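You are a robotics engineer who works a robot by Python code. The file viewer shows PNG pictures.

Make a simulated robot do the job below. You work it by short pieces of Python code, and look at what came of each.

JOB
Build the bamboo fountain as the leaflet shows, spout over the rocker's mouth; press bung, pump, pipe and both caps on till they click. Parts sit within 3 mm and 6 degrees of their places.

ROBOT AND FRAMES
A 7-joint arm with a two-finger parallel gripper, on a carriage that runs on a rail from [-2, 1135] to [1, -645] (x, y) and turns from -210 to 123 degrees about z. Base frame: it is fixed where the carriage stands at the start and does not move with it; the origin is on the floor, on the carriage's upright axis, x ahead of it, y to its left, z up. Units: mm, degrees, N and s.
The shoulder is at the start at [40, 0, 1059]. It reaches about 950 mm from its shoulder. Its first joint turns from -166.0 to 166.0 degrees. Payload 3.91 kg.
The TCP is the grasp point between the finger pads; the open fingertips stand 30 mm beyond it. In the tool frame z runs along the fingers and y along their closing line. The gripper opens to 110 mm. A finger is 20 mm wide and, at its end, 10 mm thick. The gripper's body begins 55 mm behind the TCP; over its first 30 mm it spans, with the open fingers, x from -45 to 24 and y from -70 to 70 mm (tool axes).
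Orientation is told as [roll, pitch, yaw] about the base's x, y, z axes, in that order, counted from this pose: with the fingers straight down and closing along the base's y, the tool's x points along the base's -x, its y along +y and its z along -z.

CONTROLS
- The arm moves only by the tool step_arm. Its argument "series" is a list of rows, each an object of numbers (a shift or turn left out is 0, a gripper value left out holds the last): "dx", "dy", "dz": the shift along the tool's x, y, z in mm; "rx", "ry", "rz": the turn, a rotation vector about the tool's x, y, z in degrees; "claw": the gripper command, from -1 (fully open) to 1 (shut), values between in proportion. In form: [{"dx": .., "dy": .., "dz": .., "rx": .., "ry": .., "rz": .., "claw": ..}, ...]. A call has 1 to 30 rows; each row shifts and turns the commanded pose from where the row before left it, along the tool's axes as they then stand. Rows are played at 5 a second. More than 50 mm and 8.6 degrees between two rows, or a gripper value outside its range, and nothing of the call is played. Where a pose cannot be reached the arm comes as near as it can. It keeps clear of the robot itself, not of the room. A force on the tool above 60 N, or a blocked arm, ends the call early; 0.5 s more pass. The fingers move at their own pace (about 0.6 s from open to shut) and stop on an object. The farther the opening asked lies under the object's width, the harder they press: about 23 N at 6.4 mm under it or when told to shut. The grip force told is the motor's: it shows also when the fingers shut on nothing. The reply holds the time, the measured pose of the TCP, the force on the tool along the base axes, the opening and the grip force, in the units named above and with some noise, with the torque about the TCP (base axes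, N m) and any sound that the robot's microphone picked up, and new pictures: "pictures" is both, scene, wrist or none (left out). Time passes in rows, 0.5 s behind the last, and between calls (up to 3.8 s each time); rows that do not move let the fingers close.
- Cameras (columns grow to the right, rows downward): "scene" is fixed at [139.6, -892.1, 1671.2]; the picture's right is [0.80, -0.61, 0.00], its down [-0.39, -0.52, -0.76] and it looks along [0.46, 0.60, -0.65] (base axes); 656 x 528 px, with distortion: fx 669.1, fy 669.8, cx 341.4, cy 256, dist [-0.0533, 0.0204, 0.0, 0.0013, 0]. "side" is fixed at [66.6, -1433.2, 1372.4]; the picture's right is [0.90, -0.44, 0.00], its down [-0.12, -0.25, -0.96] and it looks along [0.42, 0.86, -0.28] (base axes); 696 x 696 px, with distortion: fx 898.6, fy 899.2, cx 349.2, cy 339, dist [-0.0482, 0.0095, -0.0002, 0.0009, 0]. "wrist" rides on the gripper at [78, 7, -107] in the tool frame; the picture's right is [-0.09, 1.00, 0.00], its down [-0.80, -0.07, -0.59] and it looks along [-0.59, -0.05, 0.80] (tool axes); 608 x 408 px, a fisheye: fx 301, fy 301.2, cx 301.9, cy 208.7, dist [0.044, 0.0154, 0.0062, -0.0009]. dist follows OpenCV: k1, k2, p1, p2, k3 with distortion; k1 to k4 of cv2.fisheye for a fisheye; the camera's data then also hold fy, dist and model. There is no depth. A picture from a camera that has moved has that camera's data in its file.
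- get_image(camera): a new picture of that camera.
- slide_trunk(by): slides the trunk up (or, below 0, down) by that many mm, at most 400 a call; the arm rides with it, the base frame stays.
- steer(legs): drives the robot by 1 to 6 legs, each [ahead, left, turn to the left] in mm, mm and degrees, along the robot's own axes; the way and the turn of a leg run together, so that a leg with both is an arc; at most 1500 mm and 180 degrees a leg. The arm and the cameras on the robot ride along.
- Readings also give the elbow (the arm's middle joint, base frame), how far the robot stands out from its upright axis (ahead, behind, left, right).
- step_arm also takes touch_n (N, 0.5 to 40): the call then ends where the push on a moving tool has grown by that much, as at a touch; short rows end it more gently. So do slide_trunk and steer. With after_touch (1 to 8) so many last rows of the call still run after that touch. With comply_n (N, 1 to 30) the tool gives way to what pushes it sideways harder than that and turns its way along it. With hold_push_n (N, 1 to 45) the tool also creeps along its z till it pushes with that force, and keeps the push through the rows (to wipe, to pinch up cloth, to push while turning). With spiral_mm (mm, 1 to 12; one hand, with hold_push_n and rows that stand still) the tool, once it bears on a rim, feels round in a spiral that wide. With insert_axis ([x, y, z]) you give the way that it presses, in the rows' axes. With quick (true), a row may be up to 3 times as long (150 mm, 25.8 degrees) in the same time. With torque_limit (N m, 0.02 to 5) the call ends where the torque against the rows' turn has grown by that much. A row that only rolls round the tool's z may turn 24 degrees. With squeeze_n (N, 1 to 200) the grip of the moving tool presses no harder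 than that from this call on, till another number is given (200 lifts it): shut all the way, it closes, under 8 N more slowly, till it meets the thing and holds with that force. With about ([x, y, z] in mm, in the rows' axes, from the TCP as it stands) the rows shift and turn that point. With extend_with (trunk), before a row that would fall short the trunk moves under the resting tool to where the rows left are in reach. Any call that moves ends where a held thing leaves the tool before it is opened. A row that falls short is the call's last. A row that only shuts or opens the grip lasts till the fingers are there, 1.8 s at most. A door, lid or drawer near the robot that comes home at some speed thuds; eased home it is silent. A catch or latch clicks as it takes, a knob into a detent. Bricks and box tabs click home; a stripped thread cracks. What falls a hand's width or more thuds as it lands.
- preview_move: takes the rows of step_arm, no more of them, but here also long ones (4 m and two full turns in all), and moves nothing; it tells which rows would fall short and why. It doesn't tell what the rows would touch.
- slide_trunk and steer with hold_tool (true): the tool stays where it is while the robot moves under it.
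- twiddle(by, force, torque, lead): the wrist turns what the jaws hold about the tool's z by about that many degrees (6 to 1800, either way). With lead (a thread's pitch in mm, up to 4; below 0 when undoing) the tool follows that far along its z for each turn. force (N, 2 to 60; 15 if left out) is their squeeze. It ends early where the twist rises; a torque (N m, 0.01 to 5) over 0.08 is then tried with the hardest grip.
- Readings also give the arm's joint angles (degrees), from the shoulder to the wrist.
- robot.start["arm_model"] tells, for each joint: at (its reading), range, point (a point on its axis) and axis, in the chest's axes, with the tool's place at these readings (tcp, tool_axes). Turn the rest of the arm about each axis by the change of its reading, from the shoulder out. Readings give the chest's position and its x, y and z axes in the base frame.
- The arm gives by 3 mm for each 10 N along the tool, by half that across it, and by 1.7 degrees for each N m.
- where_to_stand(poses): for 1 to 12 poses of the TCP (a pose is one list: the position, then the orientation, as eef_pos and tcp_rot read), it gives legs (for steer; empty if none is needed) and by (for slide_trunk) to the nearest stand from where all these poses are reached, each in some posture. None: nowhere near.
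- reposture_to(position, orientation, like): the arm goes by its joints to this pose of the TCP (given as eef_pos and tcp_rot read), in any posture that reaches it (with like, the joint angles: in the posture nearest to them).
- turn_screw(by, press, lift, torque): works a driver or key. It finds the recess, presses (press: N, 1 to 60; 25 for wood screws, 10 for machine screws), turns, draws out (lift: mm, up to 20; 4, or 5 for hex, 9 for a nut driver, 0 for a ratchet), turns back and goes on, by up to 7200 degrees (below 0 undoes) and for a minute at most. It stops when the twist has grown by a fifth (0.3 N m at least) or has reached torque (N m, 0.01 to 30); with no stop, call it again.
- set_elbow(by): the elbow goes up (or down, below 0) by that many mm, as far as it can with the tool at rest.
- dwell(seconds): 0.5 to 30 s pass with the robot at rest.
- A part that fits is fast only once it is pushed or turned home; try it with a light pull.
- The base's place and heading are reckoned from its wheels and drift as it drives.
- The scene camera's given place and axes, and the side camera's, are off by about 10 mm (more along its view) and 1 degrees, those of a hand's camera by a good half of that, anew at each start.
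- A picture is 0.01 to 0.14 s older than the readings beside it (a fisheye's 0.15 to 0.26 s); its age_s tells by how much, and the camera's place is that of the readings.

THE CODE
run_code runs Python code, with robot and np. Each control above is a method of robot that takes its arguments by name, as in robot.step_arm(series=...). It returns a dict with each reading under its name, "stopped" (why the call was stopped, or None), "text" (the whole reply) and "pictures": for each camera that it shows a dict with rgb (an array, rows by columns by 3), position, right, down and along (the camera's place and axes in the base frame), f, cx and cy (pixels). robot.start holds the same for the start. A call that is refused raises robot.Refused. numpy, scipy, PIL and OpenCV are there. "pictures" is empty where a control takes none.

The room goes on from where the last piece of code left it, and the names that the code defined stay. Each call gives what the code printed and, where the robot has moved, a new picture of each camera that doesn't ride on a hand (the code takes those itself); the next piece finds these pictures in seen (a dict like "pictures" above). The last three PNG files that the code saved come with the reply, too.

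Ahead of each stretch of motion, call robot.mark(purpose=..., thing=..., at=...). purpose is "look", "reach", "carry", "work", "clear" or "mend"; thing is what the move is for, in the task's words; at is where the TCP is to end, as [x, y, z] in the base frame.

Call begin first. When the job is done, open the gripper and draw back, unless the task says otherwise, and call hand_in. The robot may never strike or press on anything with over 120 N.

Request:
begin()

```text
The code runs in /workdir/runs/start0.
clock: 0.0
eef_pos: [155.2, -410.4, 1148.9]
tcp_rot: [-0.1, 0.0, 0.0]
contact_force: [-0.1, 0.5, 0.8]
ft_torque: [0.0, 0.02, -0.01]
grip_width: 110.0
grip_force: 0.0
joint angles: [51.3, 5.8, -24.9, 103.4, 2.6, 71.4, -76.9]
elbow: [72.5, -65.9, 1433.3]
trunk travel left (down, up): [-504.0, 86.0]
robot x, y, heading: [-0.8, 1.9, 0.2]
stands out: [209.0, 209.0, 1345.0, 855.0]
chest position: [-0.4, 0.5, 1059.1]
chest axes: [[1.0, 0.0, 0.0], [0.0, 1.0, 0.0], [0.0, 0.0, 1.0]]
at 0 s; pictures: scene, side
```

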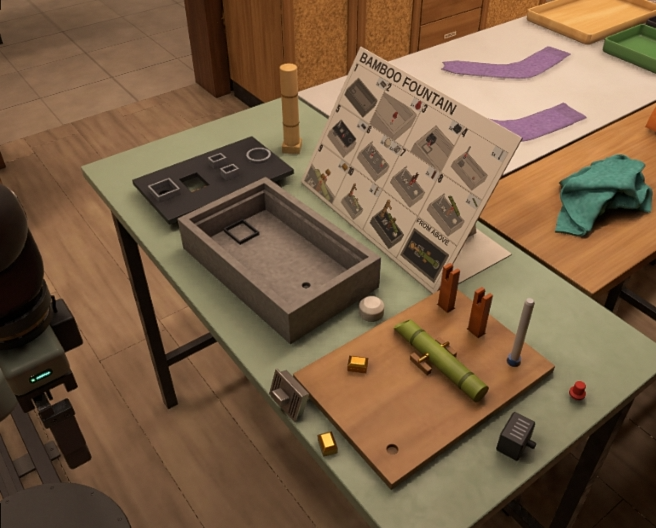

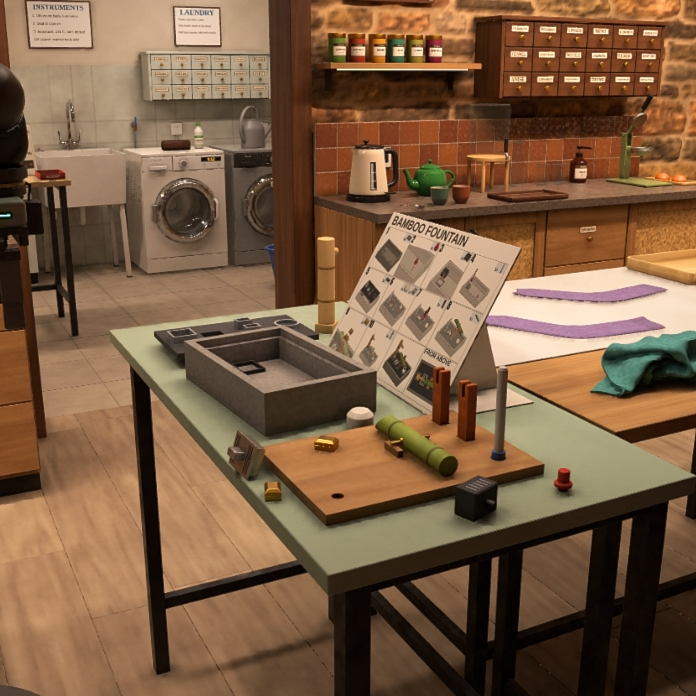

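```python
import cv2, json
from PIL import Image
print(robot.start.keys())
for k,v in robot.start.items():
    if k!='pictures': print(k,v)
for k,p in robot.start['pictures'].items():
    print(k,{a:b for a,b in p.items() if a!='rgb'})
def save(name,img,box=None,s=1,interp=cv2.INTER_CUBIC):
    if box is not None: img=img[box[1]:box[3],box[0]:box[2]]
    img=cv2.resize(img,None,fx=s,fy=s,interpolation=interp)
    Image.fromarray(np.clip(img,0,255).astype(np.uint8)).save(name)
P=robot.start['pictures']
save('a.png',P['scene']['rgb'],(295,40,530,300),5)
save('b.png',P['side']['rgb'],(320,200,530,420),5)
r=robot.get_image(camera='wrist'); print(r.keys())
w=r['pictures']['wrist']; print({a:b for a,b in w.items() if a!='rgb'})
save('c.png',w['rgb'],None,2)
```

```text
dict_keys(['stopped', 'text', 'clock', 'eef_pos', 'tcp_rot', 'contact_force', 'ft_torque', 'grip_width', 'grip_force', 'joint angles', 'elbow', 'trunk travel left (down, up)', 'robot x, y, heading', 'stands out', 'chest position', 'chest axes', 'pictures', 'arm_model'])
stopped None
text clock: 0.0
eef_pos: [155.2, -410.4, 1148.9]
tcp_rot: [-0.1, 0.0, 0.0]
contact_force: [-0.1, 0.5, 0.8]
ft_torque: [0.0, 0.02, -0.01]
grip_width: 110.0
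grip_force: 0.0
joint angles: [51.3, 5.8, -24.9, 103.4, 2.6, 71.4, -76.9]
elbow: [72.5, -65.9, 1433.3]
trunk travel left (down, up): [-504.0, 86.0]
robot x, y, heading: [-0.8, 1.9, 0.2]
stands out: [209.0, 209.0, 1345.0, 855.0]
chest position: [-0.4, 0.5, 1059.1]
chest axes: [[1.0, 0.0, 0.0], [0.0, 1.0, 0.0], [0.0, 0.0, 1.0]]
clock 0.0
eef_pos [155.2, -410.4, 1148.9]
tcp_rot [-0.1, 0.0, 0.0]
contact_force [-0.1, 0.5, 0.8]
ft_torque [0.0, 0.02, -0.01]
grip_width 110.0
grip_force 0.0
joint angles [51.3, 5.8, -24.9, 103.4, 2.6, 71.4, -76.9]
elbow [72.5, -65.9, 1433.3]
trunk travel left (down, up) [-504.0, 86.0]
robot x, y, heading [-0.8, 1.9, 0.2]
stands out [209.0, 209.0, 1345.0, 855.0]
chest position [-0.4, 0.5, 1059.1]
chest axes [[1.0, 0.0, 0.0], [0.0, 1.0, 0.0], [0.0, 0.0, 1.0]]
arm_model {'at': [51.28, 5.75, -24.89, 103.37, 2.55, 71.42, -76.87], 'range': [[-164.0, 164.0], [-84.0, 118.0], [-147.0, 147.0], [2.0, 147.0], [-164.0, 164.0], [-115.0, 115.0], [-172.0, 172.0]], 'point': [[40.0, 0.0, -160.0], [40.0, 0.0, 0.0], [47.1, -8.9, 113.4], [72.8, -66.3, 374.6], [101.9, -184.0, 373.7], [154.6, -410.0, 295.7], [154.6, -410.0, 225.7]], 'axis': [[0.0, 0.0, -1.0], [0.7802, 0.6255, 0.0], [0.0627, -0.0782, 0.995], [0.9697, 0.2407, -0.0422], [0.2152, -0.9231, -0.3186], [0.9739, 0.2271, 0.0], [0.0, 0.0, -1.0]], 'slides': [False, False, False, False, False, False, False], 'tcp': [154.6, -410.0, 90.7], 'tool_axes': [[-1.0, 0.0001, 0.0], [0.0001, 1.0, 0.0], [0.0, 0.0, -1.0]]}
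scene {'position': array([ 139.6, -892.1, 1671.2]), 'right': array([ 0.7961, -0.6052,  0.    ]), 'down': array([-0.3945, -0.5188, -0.7584]), 'along': array([ 0.459 ,  0.6037, -0.6518]), 'f': 669.1, 'cx': 341.4, 'cy': 256.0, 'fy': 669.8, 'dist': array([-0.0533,  0.0204,  0.    ,  0.0013,  0.    ]), 'model': 'radial', 'age_s': 0.059}
wrist {'position': array([  77.5, -404. , 1257.1]), 'right': array([ 0.0885,  0.9961, -0.0013]), 'down': array([ 0.8006, -0.0703,  0.5952]), 'along': array([ 0.5927, -0.0538, -0.8036]), 'f': 301.0, 'cx': 301.9, 'cy': 208.7, 'fy': 301.2, 'dist': array([ 0.044 ,  0.0154,  0.0062, -0.0009]), 'model': 'fisheye', 'age_s': 0.211}
side {'position': array([   66.6, -1433.2,  1372.4]), 'right': array([ 0.8987, -0.4385,  0.    ]), 'down': array([-0.1236, -0.2534, -0.9594]), 'along': array([ 0.4207,  0.8623, -0.2819]), 'f': 898.6, 'cx': 349.2, 'cy': 339.0, 'fy': 899.2, 'dist': array([-0.0482,  0.0095, -0.0002,  0.0009,  0.    ]), 'model': 'radial', 'age_s': 0.09}
dict_keys(['stopped', 'text', 'taken', 'pictures'])
{'position': array([  77.5, -404. , 1257.1]), 'right': array([ 0.0885,  0.9961, -0.0013]), 'down': array([ 0.8006, -0.0703,  0.5952]), 'along': array([ 0.5927, -0.0538, -0.8036]), 'f': 301.0, 'cx': 301.9, 'cy': 208.7, 'fy': 301.2, 'dist': array([ 0.044 ,  0.0154,  0.0062, -0.0009]), 'model': 'fisheye', 'age_s': 0.211}
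at 0 s; pictures: a.png, b.png, c.png
```

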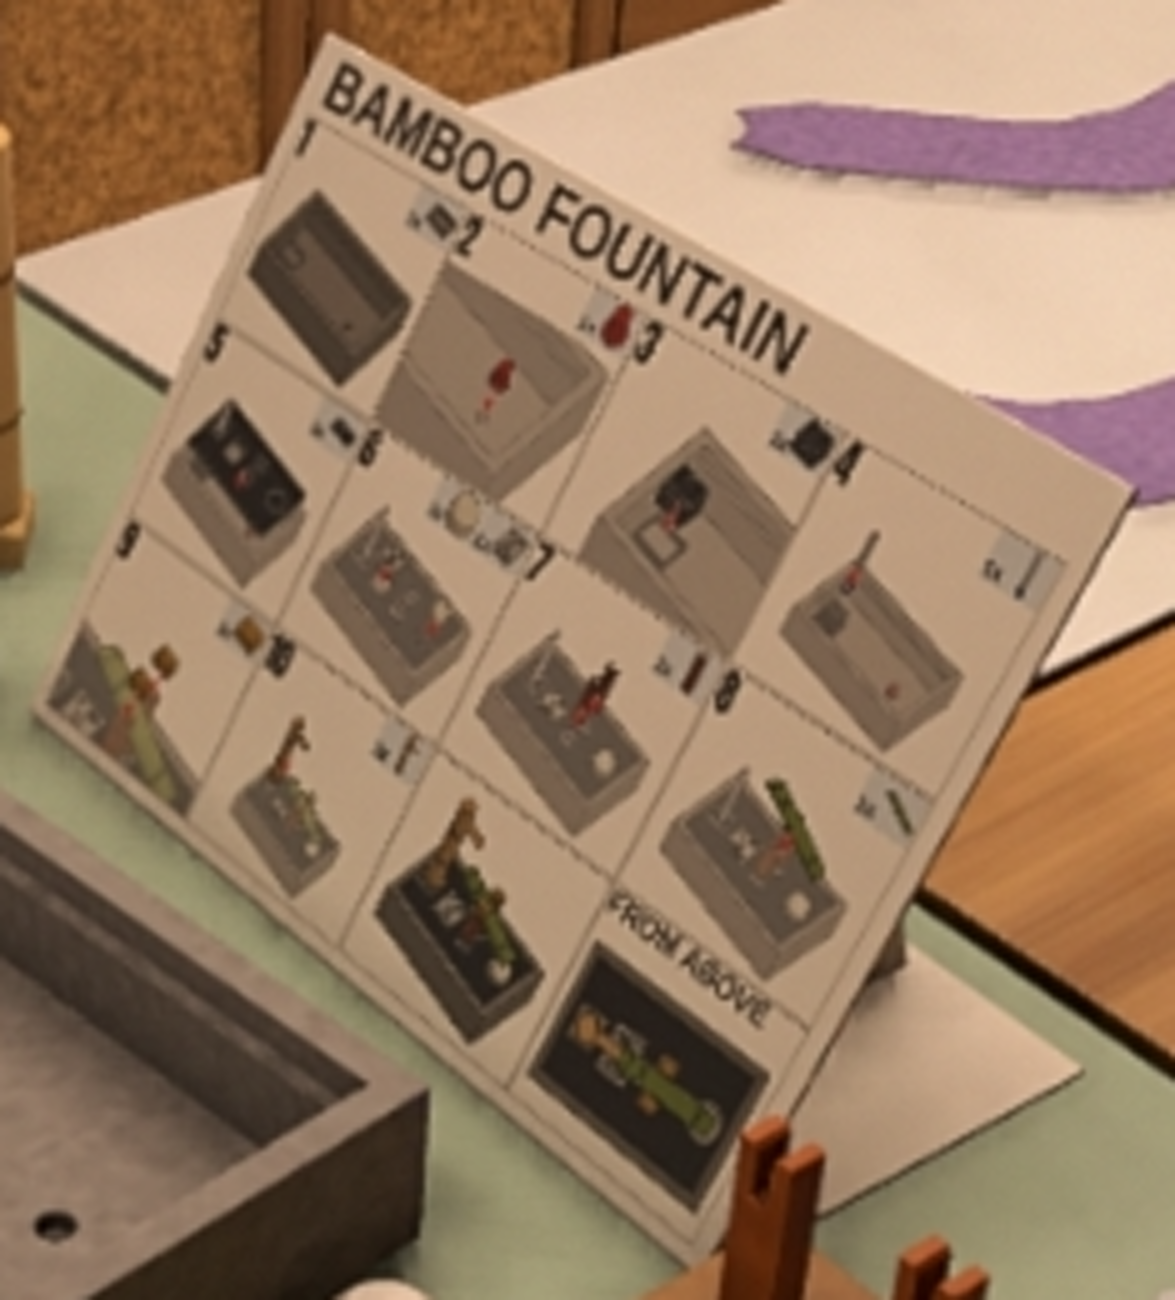

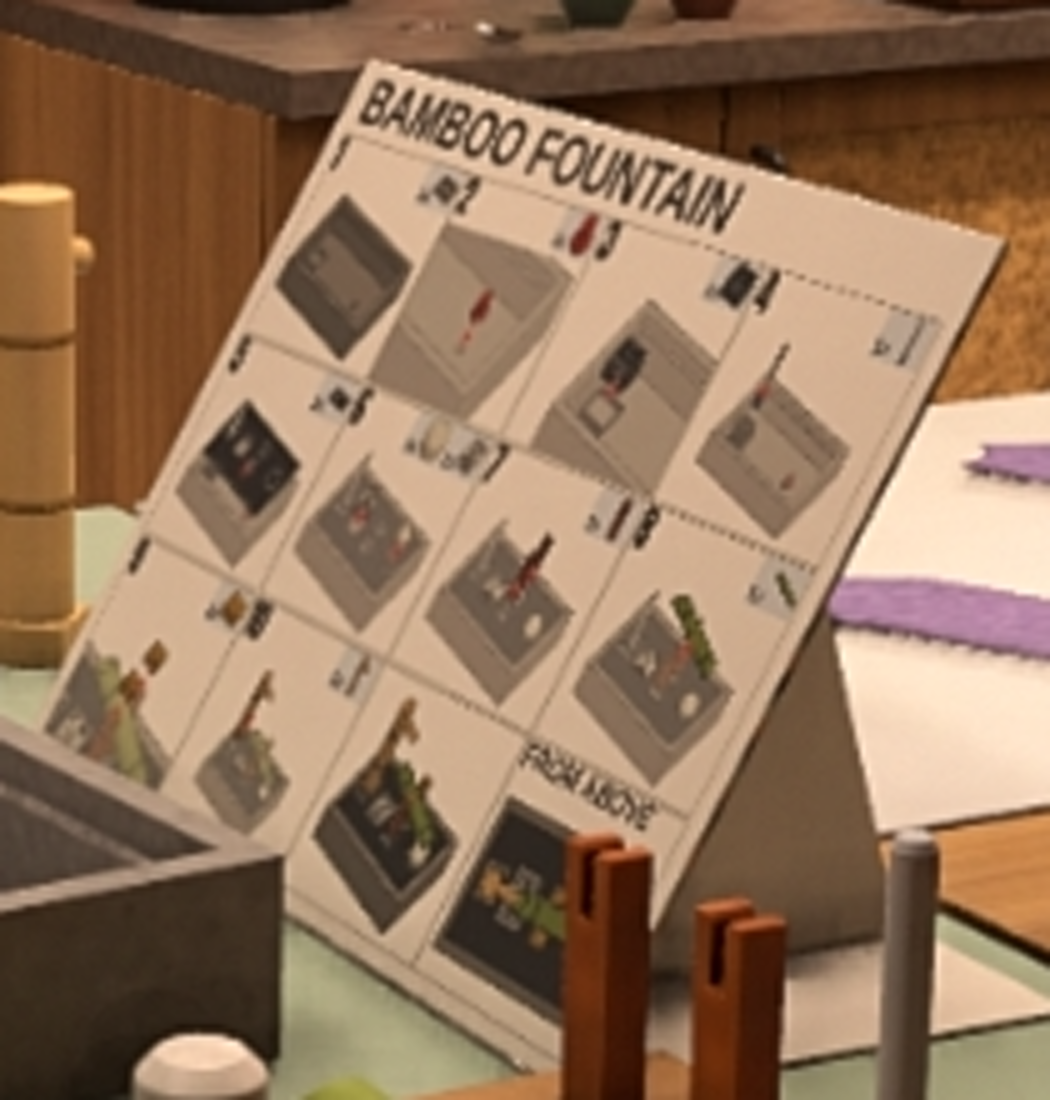

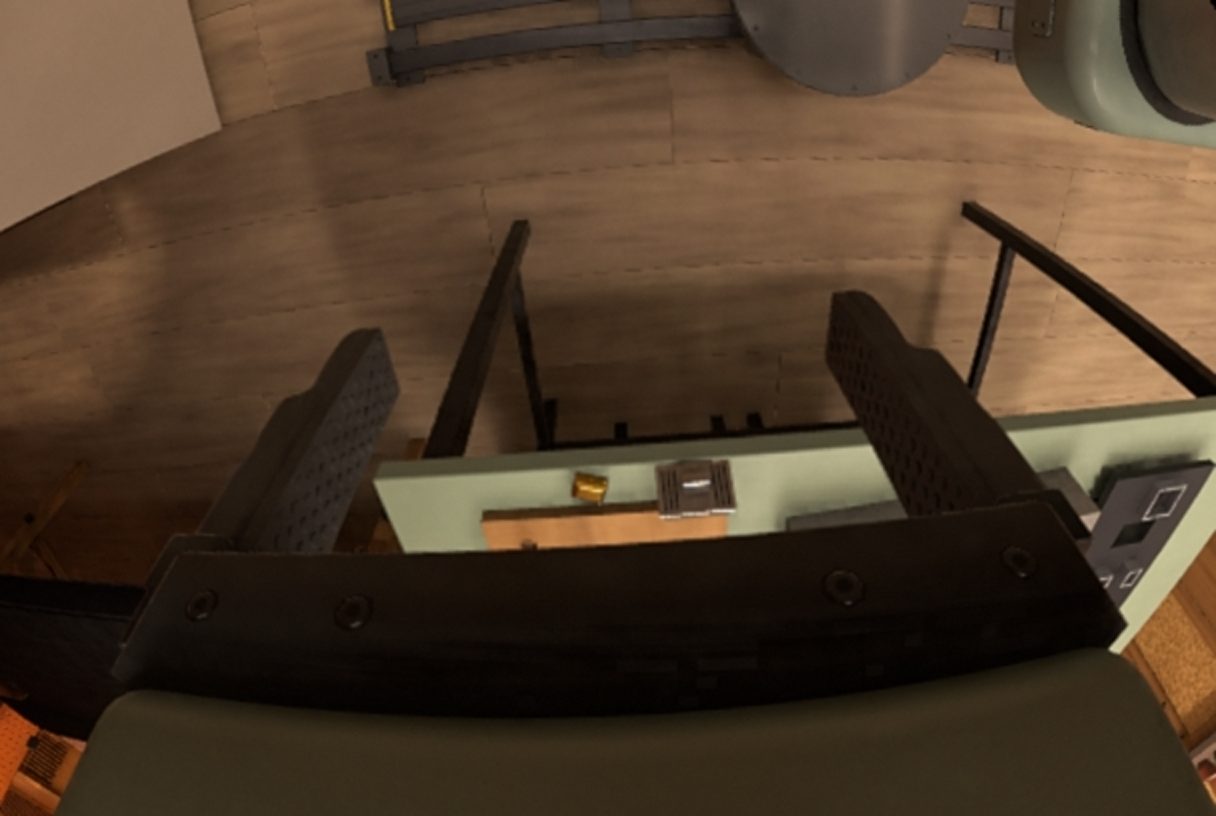

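```python
def grab(cam,n=1):
    ims=[];
    for i in range(n):
        p=robot.get_image(camera=cam)['pictures'][cam]; ims.append(p['rgb'].astype(np.float32))
    p=dict(p); p['rgb']=np.mean(ims,0); p['ims']=ims
    return p
S0=grab('scene',12); D0=grab('side',12)
print(np.std(np.array(S0['ims']),0).mean(), np.std(np.array(D0['ims']),0).mean())
def proj(c,X):
    X=np.atleast_2d(np.array(X,float))-c['position']
    x=X@c['right']; y=X@c['down']; z=X@c['along']
    d=c['dist']
    if c['model']=='fisheye':
        r=np.hypot(x,y); th=np.arctan2(r,z)
        td=th*(1+d[0]*th**2+d[1]*th**4+d[2]*th**6+d[3]*th**8)
        s=td/np.maximum(r,1e-9); a=x*s;b=y*s
    else:
        a0=x/z;b0=y/z;r2=a0*a0+b0*b0;k=1+d[0]*r2+d[1]*r2**2+d[4]*r2**3
        a=a0*k+2*d[2]*a0*b0+d[3]*(r2+2*a0*a0); b=b0*k+d[2]*(r2+2*b0*b0)+2*d[3]*a0*b0
    return np.stack([c['f']*a+c['cx'],c['fy']*b+c['cy']],1)
def ray(c,uv):
    uv=np.atleast_2d(np.array(uv,float)); d=c['dist']
    a=(uv[:,0]-c['cx'])/c['f']; b=(uv[:,1]-c['cy'])/c['fy']
    if c['model']=='fisheye':
        td=np.hypot(a,b); th=td.copy()
        for i in range(20): th=td/(1+d[0]*th**2+d[1]*th**4+d[2]*th**6+d[3]*th**8)
        s=np.sin(th)/np.maximum(td,1e-9); v=np.stack([a*s,b*s,np.cos(th)],1)
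    else:
        a0=a.copy();b0=b.copy()
        for i in range(20):
            r2=a0*a0+b0*b0;k=1+d[0]*r2+d[1]*r2**2+d[4]*r2**3
            a0=(a-2*d[2]*a0*b0-d[3]*(r2+2*a0*a0))/k; b0=(b-d[2]*(r2+2*b0*b0)-2*d[3]*a0*b0)/k
        v=np.stack([a0,b0,np.ones_like(a0)],1); v/=np.linalg.norm(v,axis=1)[:,None]
    return v@np.array([c['right'],c['down'],c['along']])
def onz(c,uv,z):
    v=ray(c,uv); t=(z-c['position'][2])/v[:,2]; return c['position']+v*t[:,None]
def tri(obs):
    A=np.zeros((3,3));b=np.zeros(3)
    for c,uv in obs:
        v=ray(c,uv)[0]; M=np.eye(3)-np.outer(v,v); A+=M;b+=M@c['position']
    X=np.linalg.solve(A,b)
    return X,[np.round(proj(c,X)[0]-uv,1) for c,uv in obs]
np.set_printoptions(suppress=True,precision=2,linewidth=160)
def zoom(name,c,box,s,grid=10,gamma=1.0,pts=None,lines=None):
    img=c['rgb'] if isinstance(c,dict) else c
    im=np.clip(img[box[1]:box[3],box[0]:box[2]].astype(np.float32),0,255)
    im=255*(im/255)**gamma
    im=np.clip(cv2.resize(im,None,fx=s,fy=s,interpolation=cv2.INTER_CUBIC),0,255).astype(np.uint8).copy()
    f=lambda u,v:(int(round((u-box[0]+.5)*s-.5)),int(round((v-box[1]+.5)*s-.5)))
    if grid:
        for u in range(-(-box[0]//grid)*grid,box[2],grid):
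            x=f(u,0)[0]; cv2.line(im,(x,0),(x,8),(0,255,255),1); cv2.putText(im,str(u),(x-12,20),0,.38,(0,255,255),1)
            for v in range(-(-box[1]//grid)*grid,box[3],grid): cv2.circle(im,f(u,v),1,(0,255,255),-1)
        for v in range(-(-box[1]//grid)*grid,box[3],grid):
            y=f(0,v)[1]; cv2.line(im,(0,y),(8,y),(0,255,255),1); cv2.putText(im,str(v),(10,y+4),0,.38,(0,255,255),1)
    if pts is not None:
        for u,v in pts: cv2.drawMarker(im,f(u,v),(255,0,255),cv2.MARKER_CROSS,9,1)
    if lines is not None:
        for L in lines: cv2.polylines(im,[np.array([f(u,v) for u,v in L],np.int32)],False,(0,255,0),1,cv2.LINE_AA)
    if name: Image.fromarray(im).save(name)
    return im
zoom('a.png',S0,(120,50,400,350),4.5,20,0.8)
zoom('b.png',S0,(255,255,605,500),4,20,0.8)
zoom('c.png',D0,(215,350,595,540),4,20,0.8)
```

```text
0.7191643 0.741834
at 0 s; pictures: a.png, b.png, c.png
```

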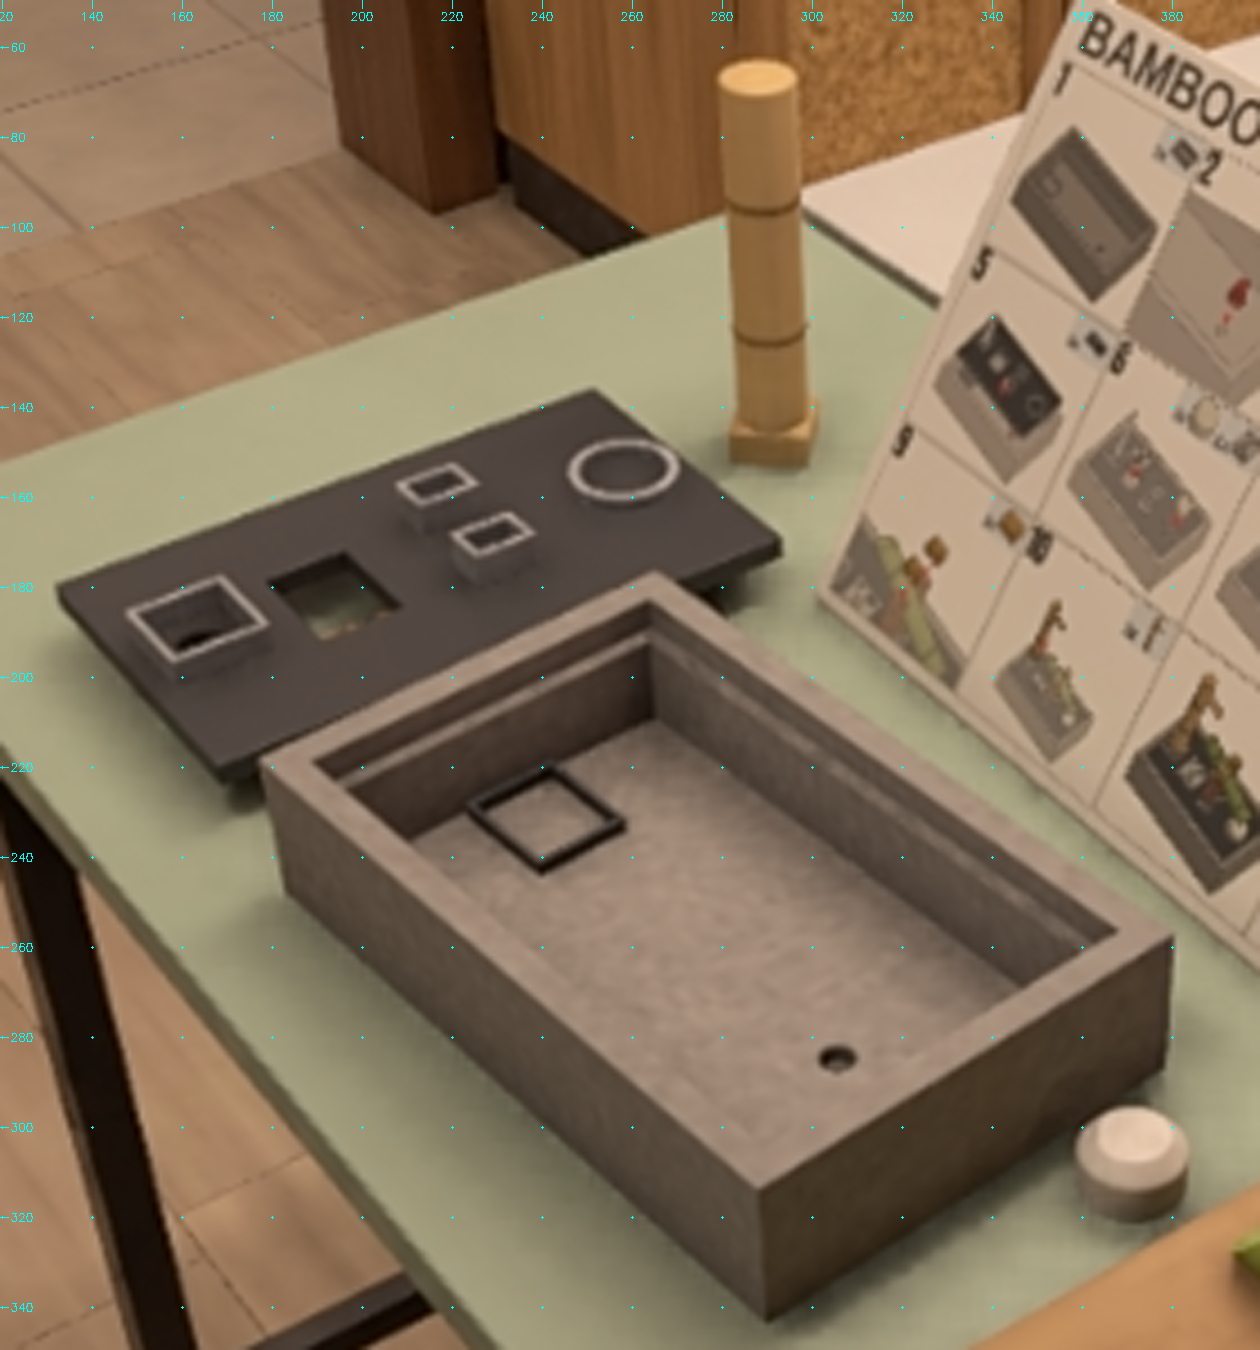

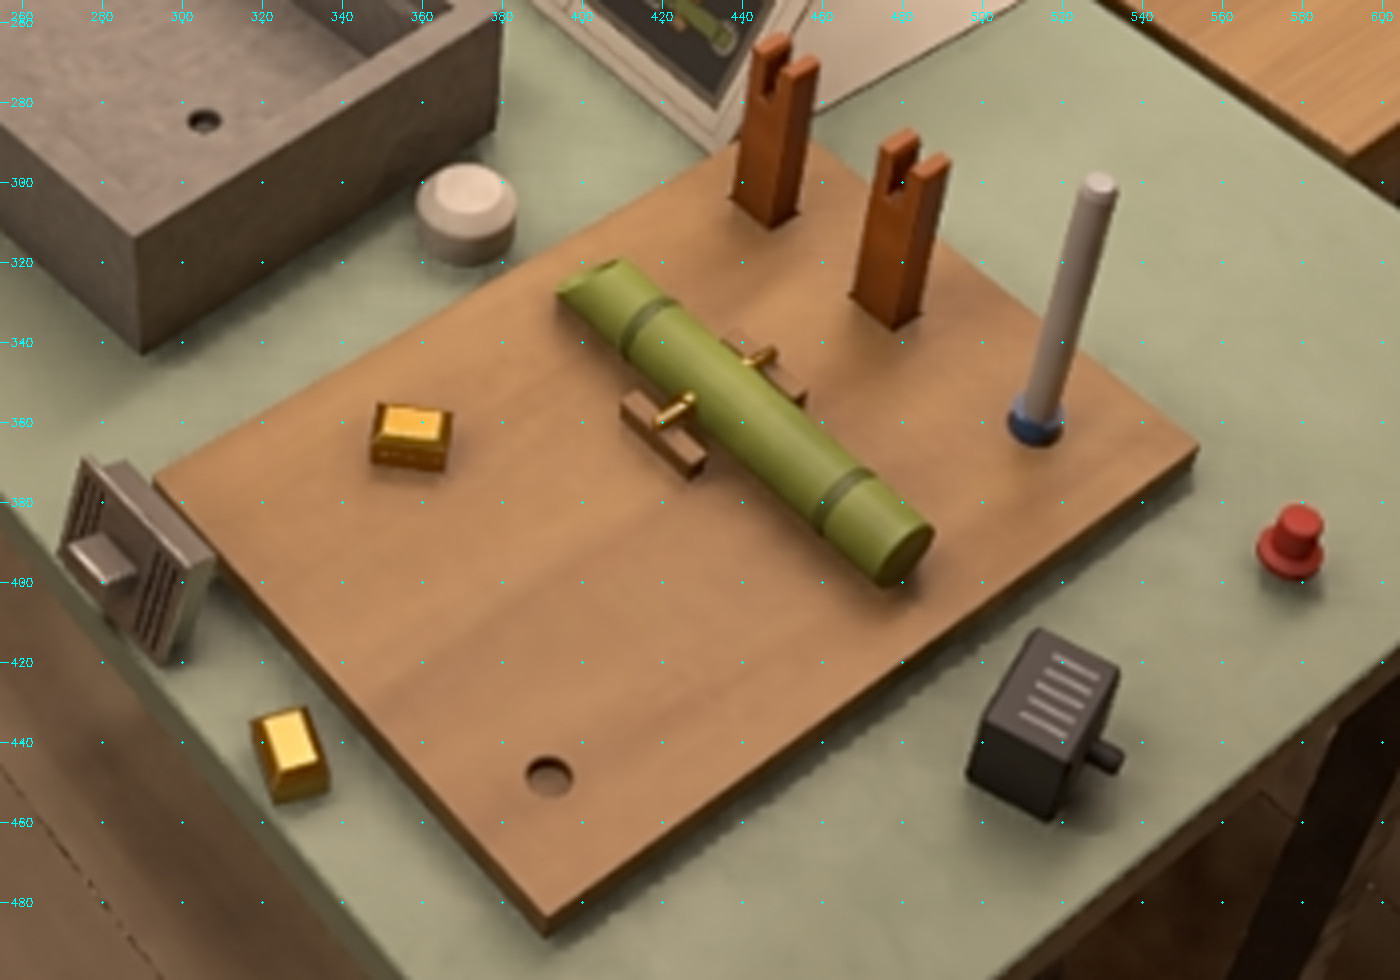

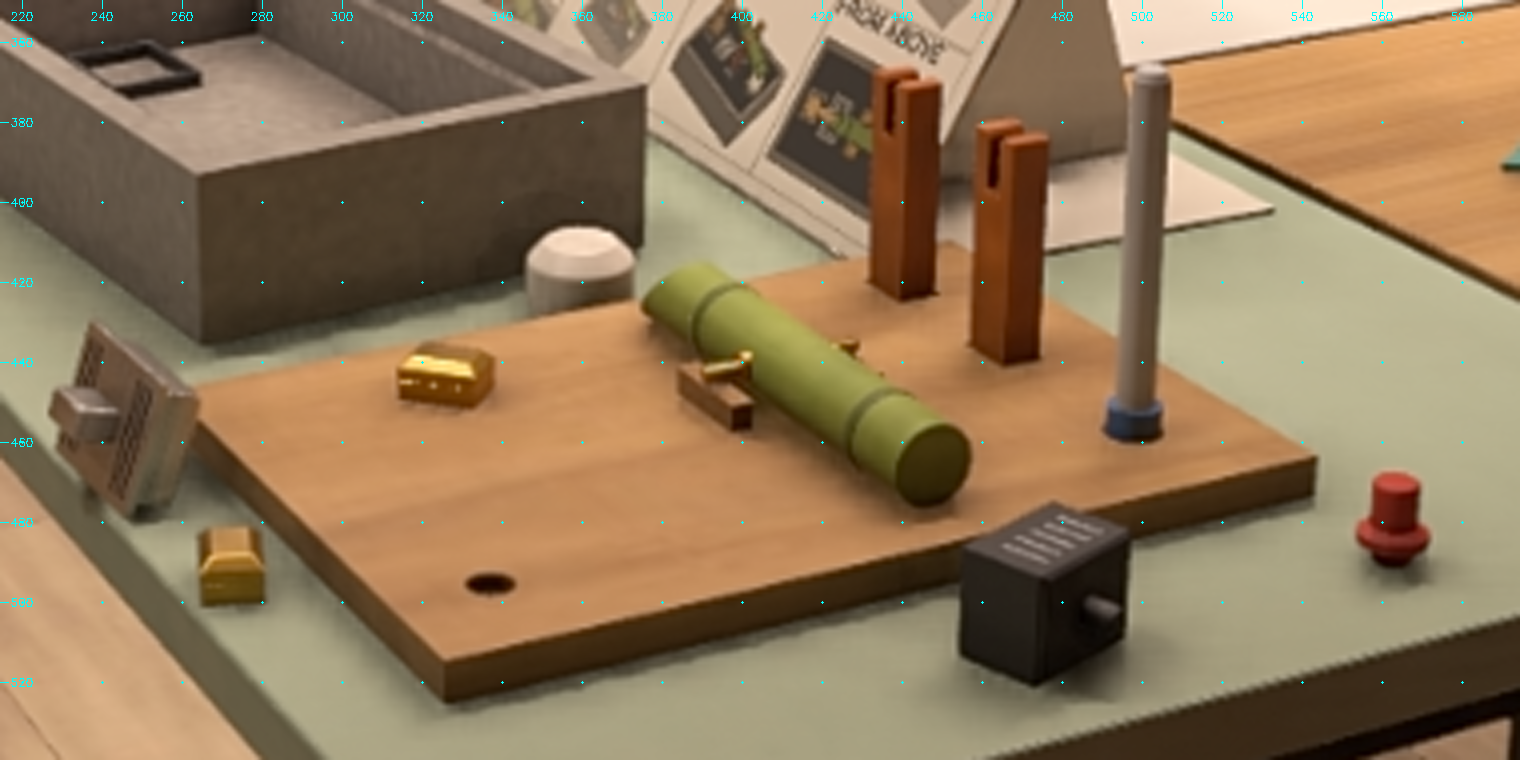

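```python
zoom('a.png',D0,(130,225,390,440),5.5,20,0.75)
a=zoom(None,S0,(260,360,345,465),9,10,0.8); b=zoom(None,D0,(215,415,300,520),9,10,0.8)
Image.fromarray(np.hstack([a,b])).save('b.png')
a=zoom(None,S0,(490,370,595,470),8,10,0.6); b=zoom(None,D0,(445,440,580,540),8,10,0.6)
Image.fromarray(np.hstack([a,b])).save('c.png')
```

```text
at 0 s; pictures: a.png, b.png, c.png
```

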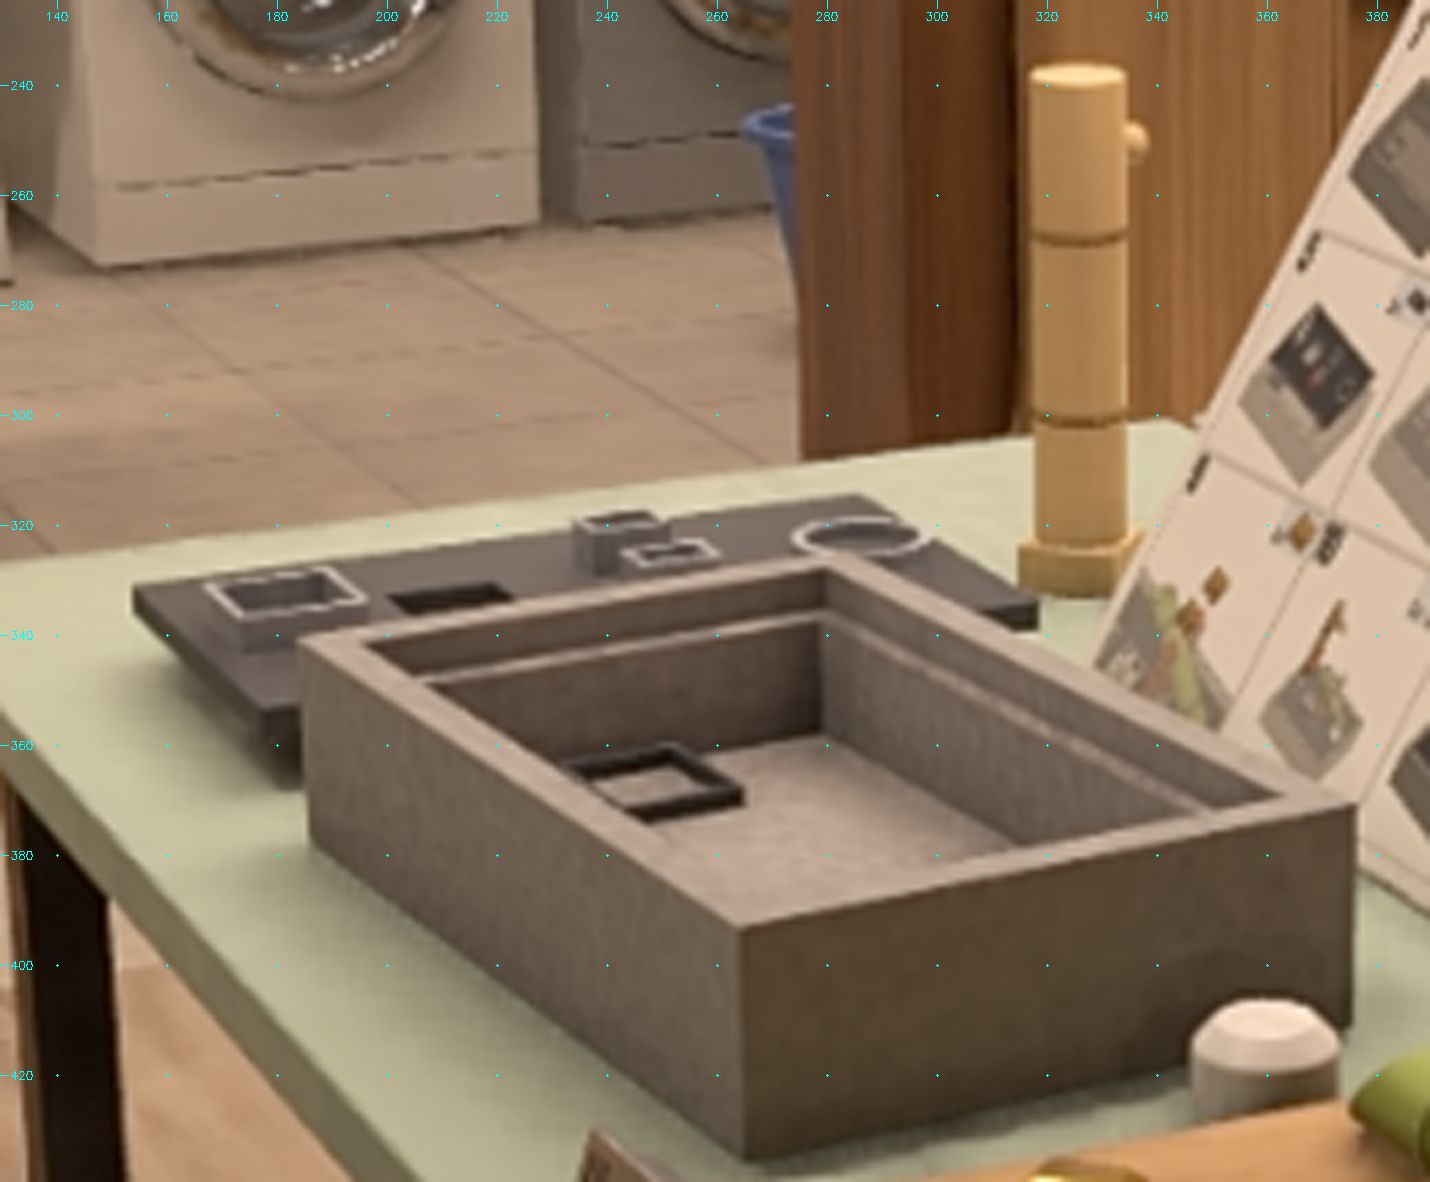

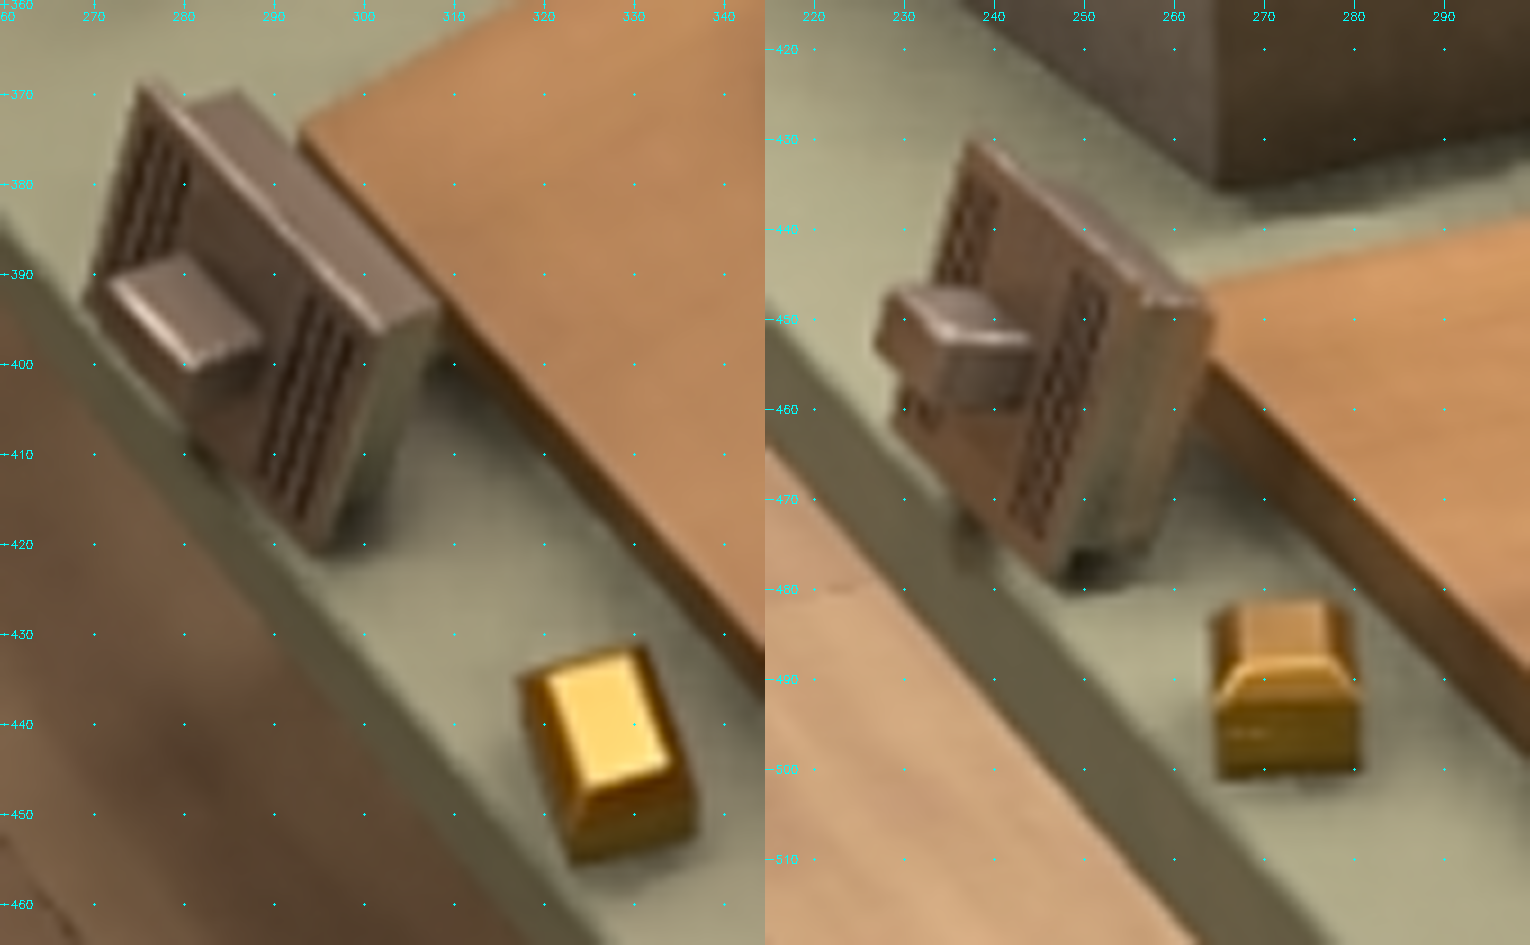

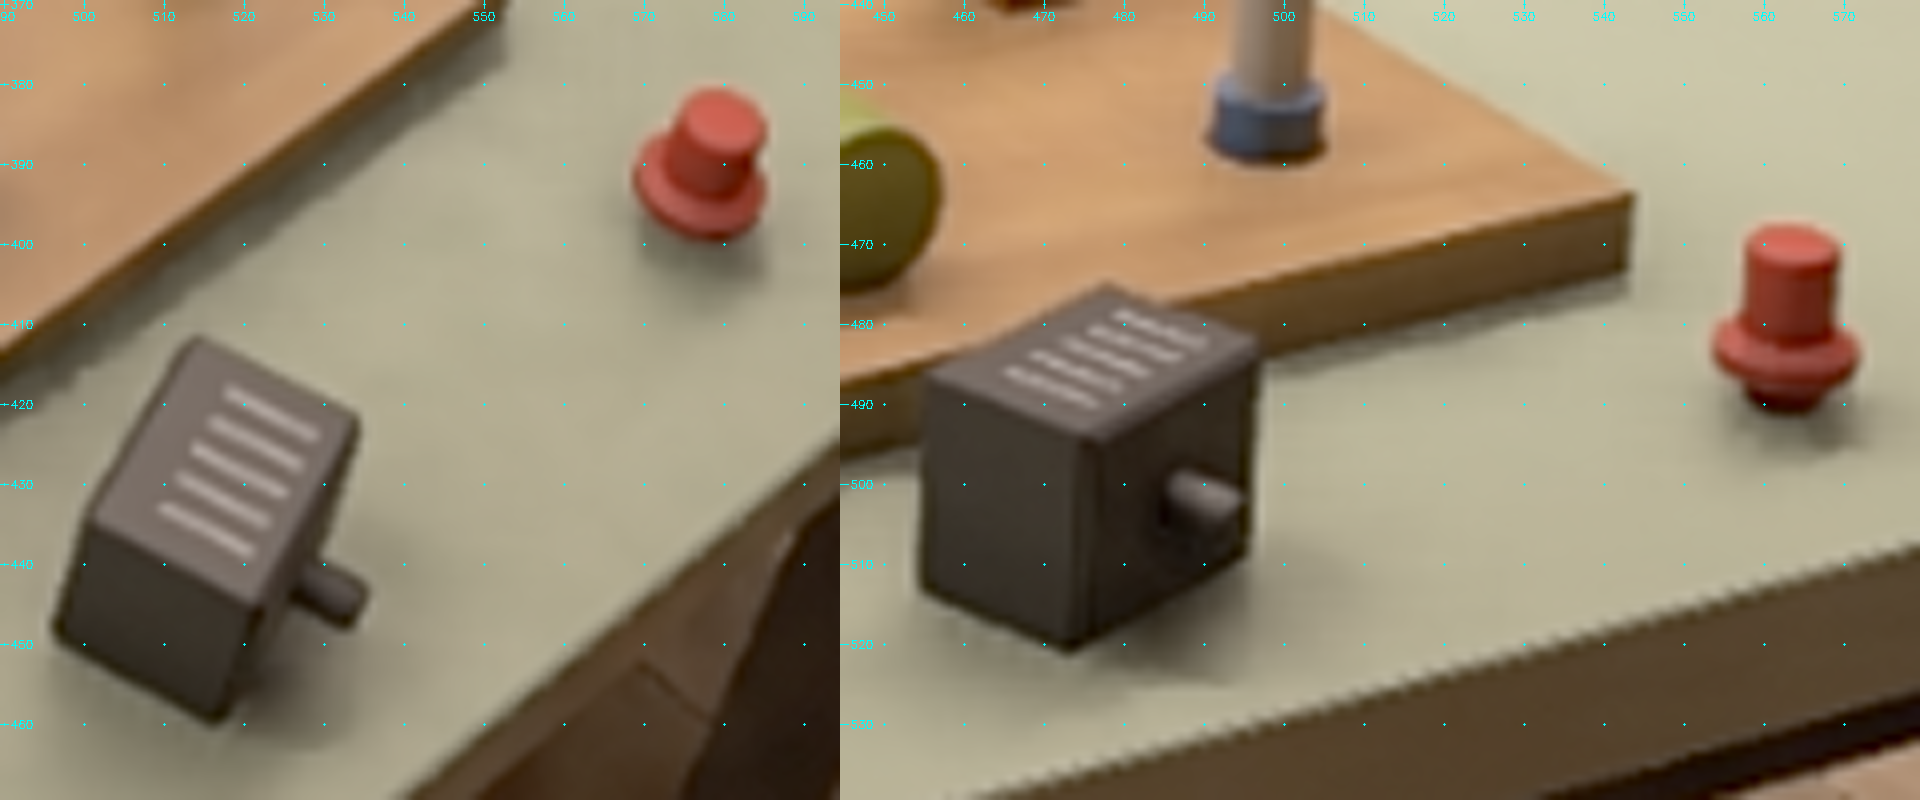

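```python
# (scene uv, side uv)
pairs={
'bas_near_top':((288.7,313.5),(264.5,393.0)),
'bas_near_bot':((290.3,343.0),(265.0,435.5)),
'bas_left_top':((177.6,218.6),(184.0,340.6)),
'bas_left_bot':((182.8,247.3),(185.7,377.2)),
'bas_far_top':((265.3,176.2),(283.0,324.5)),
'bas_right_top':((380.6,257.4),(376.2,370.4)),
'bas_right_bot':((378.3,287.0),(375.2,411.0)),
'bas_in_left':((189.0,218.8),(195.3,341.3)),
'bas_in_far':((264.2,182.7),(280.3,327.5)),
'bas_in_right':((367.8,256.2),(360.3,369.5)),
'bas_floor_far':((265.3,209.0),(279.3,357.7)),
'brd_near':((390.8,484.0),(325.5,514.5)),
'brd_right':((554.2,365.7),(543.7,463.5)),
'brd_hole':((391.6,448.4),(336.8,495.2)),
'deck_left':((132.0,179.7),(153.8,331.2)),
'deck_far':((251.6,135.8),(285.3,314.2)),
'deck_right':((293.3,169.5),(318.5,334.0)),
'deck_near':((168.5,220.0),(177.0,353.3)),
'post_top':((288.0,66.6),(325.6,238.0)),
'ring':((258.0,154.0),(286.0,322.3)),
'sock1':((216.4,156.8),(242.3,319.0)),
'sock2':((229.0,167.8),(251.3,325.0)),
'sockP':((163.3,187.0),(181.7,331.8)),
'pipe_top':((529.2,300.3),(502.0,367.5)),
'bung_top':((579.7,384.6),(563.0,470.3)),
'stone_top':((371.5,301.3),(359.5,409.7)),
'cap1_top':((327.0,439.5),(272.5,484.5)),
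'cap2_top':((357.3,360.2),(325.5,438.0)),
'pump_t1':((514.0,411.3),(478.0,475.0)),
'pump_t2':((534.5,422.0),(497.0,482.0)),
'pump_t3':((521.7,445.3),(475.7,494.0)),
'pump_t4':((500.3,434.3),(454.8,486.2)),
'pump_b3':((516.7,460.3),(473.5,521.3)),
'pump_b4':((496.0,449.0),(454.3,513.0)),
'pump_nip':((534.0,445.3),(493.0,503.3)),
'gr_TL':((275.3,369.3),(237.3,430.3)),
'gr_TR':((301.3,396.3),(256.7,448.3)),
'gr_BR':((294.0,421.0),(247.0,480.0)),
'gr_BL':((268.7,393.0),(228.7,461.5)),
'gr_h1':((271.3,391.3),(228.2,447.6)),
'gr_h2':((280.7,400.5),(234.3,452.3)),
'leaf_TL':((360.7,46.2),(393.8,211.8)),
'leaf_TR':((522.3,137.0),(521.0,247.5)),
'rock_end':((481.5,393.3),(447.7,465.0)),
'tab_left':((82.0,166.0),(110.0,330.0)),
}
for k,(a,b) in pairs.items():
    X,e=tri([(S0,a),(D0,b)]); print(k,X.round(1),e)
```

```text
bas_near_top [ 508.  -261.   925.7] [array([-4.5,  2.3]), array([ 5. , -1.7])]
bas_near_bot [ 506.9 -260.9  858.5] [array([-4.3,  2.2]), array([ 5. , -1.7])]
bas_left_top [481.6  69.1 921.6] [array([-4.3,  2. ]), array([ 4.7, -1.3])]
bas_left_bot [481.1  69.9 852.6] [array([-4.1,  1.9]), array([ 4.6, -1.3])]
bas_far_top [678.1  80.8 926.4] [array([-4.9,  2.6]), array([ 5.4, -2.2])]
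bas_right_top [ 700.5 -250.   931. ] [array([-4.8,  2.7]), array([ 5.4, -2.5])]
bas_right_bot [ 699.7 -249.   862.5] [array([-4.5,  2.5]), array([ 5.2, -2.4])]
bas_in_left [498.1  55.2 921.9] [array([-4.3,  2. ]), array([ 4.7, -1.3])]
bas_in_far [665.1  63.2 926.3] [array([-4.7,  2.5]), array([ 5.2, -2.1])]
bas_in_right [ 682.2 -235.3  931.7] [array([-5.9,  3.4]), array([ 6.6, -3.1])]
bas_floor_far [658.4  55.6 870.4] [array([-4.4,  2.3]), array([ 5. , -1.9])]
brd_near [ 468.2 -558.3  874.8] [array([-3.9,  2.1]), array([ 4.5, -1.7])]
brd_right [ 790.  -560.   879.8] [array([-5. ,  2.7]), array([ 5.7, -3.1])]
brd_hole [ 503.1 -517.7  874.9] [array([-4.3,  2.3]), array([ 5. , -1.9])]
deck_left [485.4 306.6 877.8] [array([-4.3,  1.8]), array([ 4.7, -1.2])]
deck_far [767.9 288.9 887.4] [array([-4.8,  2.7]), array([ 5.4, -2.3])]
deck_right [766.7 116.2 887.9] [array([-4.6,  2.6]), array([ 5.2, -2.3])]
deck_near [483.5 127.2 881.5] [array([-4.5,  2. ]), array([ 4.9, -1.3])]
post_top [ 835.5  226.7 1057.2] [array([-5.3,  3.4]), array([ 5.7, -2.9])]
ring [735.1 206.  893.4] [array([-4.7,  2.6]), array([ 5.3, -2.2])]
sock1 [653.4 240.8 900.9] [array([-4.6,  2.4]), array([ 5.1, -1.9])]
sock2 [652.5 185.  902.3] [array([-4.7,  2.5]), array([ 5.3, -1.9])]
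sockP [517.8 214.9 896.1] [array([-4.1,  1.9]), array([ 4.5, -1.3])]
pipe_top [ 747.8 -514.8 1008.1] [array([-6.1,  3.5]), array([ 6.4, -3.7])]
bung_top [ 779.8 -611.6  893.4] [array([-5.4,  2.9]), array([ 6.1, -3.4])]
stone_top [ 652.6 -287.   885.5] [array([-4.7,  2.6]), array([ 5.4, -2.4])]
cap1_top [ 442.7 -451.7  873.1] [array([-3.7,  2. ]), array([ 4.3, -1.4])]
cap2_top [ 554.2 -375.1  889.1] [array([-4.6,  2.4]), array([ 5.2, -2. ])]
pump_t1 [ 664.9 -587.4  899.4] [array([-4.8,  2.6]), array([ 5.5, -2.7])]
pump_t2 [ 672.4 -617.4  901.2] [array([-5. ,  2.7]), array([ 5.7, -2.9])]
pump_t3 [ 631.8 -631.2  899.7] [array([-4.8,  2.5]), array([ 5.4, -2.6])]
pump_t4 [ 621.9 -601.7  899.3] [array([-4.9,  2.6]), array([ 5.6, -2.7])]
pump_b3 [ 631.  -631.   863.9] [array([-4.8,  2.6]), array([ 5.7, -2.7])]
pump_b4 [ 622.8 -600.9  862.6] [array([-4.6,  2.4]), array([ 5.4, -2.5])]
pump_nip [ 654.1 -636.5  885.2] [array([-4.9,  2.6]), array([ 5.7, -2.8])]
gr_TL [ 442.1 -323.2  900.6] [array([-4.,  2.]), array([ 4.6, -1.4])]
gr_TR [ 447.3 -383.9  895.9] [array([-3.7,  1.9]), array([ 4.2, -1.3])]
gr_BR [ 430.7 -386.7  854. ] [array([-3.4,  1.7]), array([ 4. , -1.2])]
gr_BL [ 427.3 -322.9  856. ] [array([-3.7,  1.9]), array([ 4.3, -1.3])]
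gr_h1 [ 421.  -343.7  886.3] [array([-3.9,  2. ]), array([ 4.5, -1.3])]
gr_h2 [ 421.8 -367.3  888.5] [array([-4. ,  2.1]), array([ 4.6, -1.4])]
leaf_TL [ 919.5   90.4 1125. ] [array([-5.9,  4.2]), array([ 6.1, -3.9])]
leaf_TR [ 905.7 -334.7 1127.2] [array([-6.7,  4.6]), array([ 6.6, -4.8])]
rock_end [ 654.3 -535.4  894.3] [array([-5.1,  2.8]), array([ 5.9, -2.8])]
tab_left [432.1 484.3 841.7] [array([-4.5,  1.8]), array([ 4.9, -1. ])]
at 0 s; pictures: none, as the robot has not moved
```

```python
def undist(c,uv):
    v=ray(c,uv)@np.array([c['right'],c['down'],c['along']]).T
    return v[:,:2]/v[:,2:]
def rectify(c,corn,W,H):
    n=undist(c,corn).astype(np.float32)
    Hm=cv2.getPerspectiveTransform(np.float32([[0,0],[W,0],[W,H],[0,H]]),n)
    g=np.stack(np.meshgrid(np.arange(W),np.arange(H)),-1).reshape(-1,1,2).astype(np.float64)
    q=cv2.perspectiveTransform(g,Hm).reshape(-1,2)
    X=c['position']+q[:,:1]*c['right']+q[:,1:]*c['down']+c['along']
    uv=proj(c,X).reshape(H,W,2).astype(np.float32)
    return cv2.remap(c['rgb'].astype(np.float32),uv[...,0],uv[...,1],cv2.INTER_LANCZOS4)
L=rectify(S0,[(360.7,46.2),(522.3,137.0),(433.5,293.5),(301.3,183.0)],1700,1400)
def sharp(L,s=4,a=1.0): return L+a*(L-cv2.GaussianBlur(L,(0,0),s))
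save('a.png',sharp(L,7,1.2)*1.15)
```

```text
at 0 s; pictures: a.png
```

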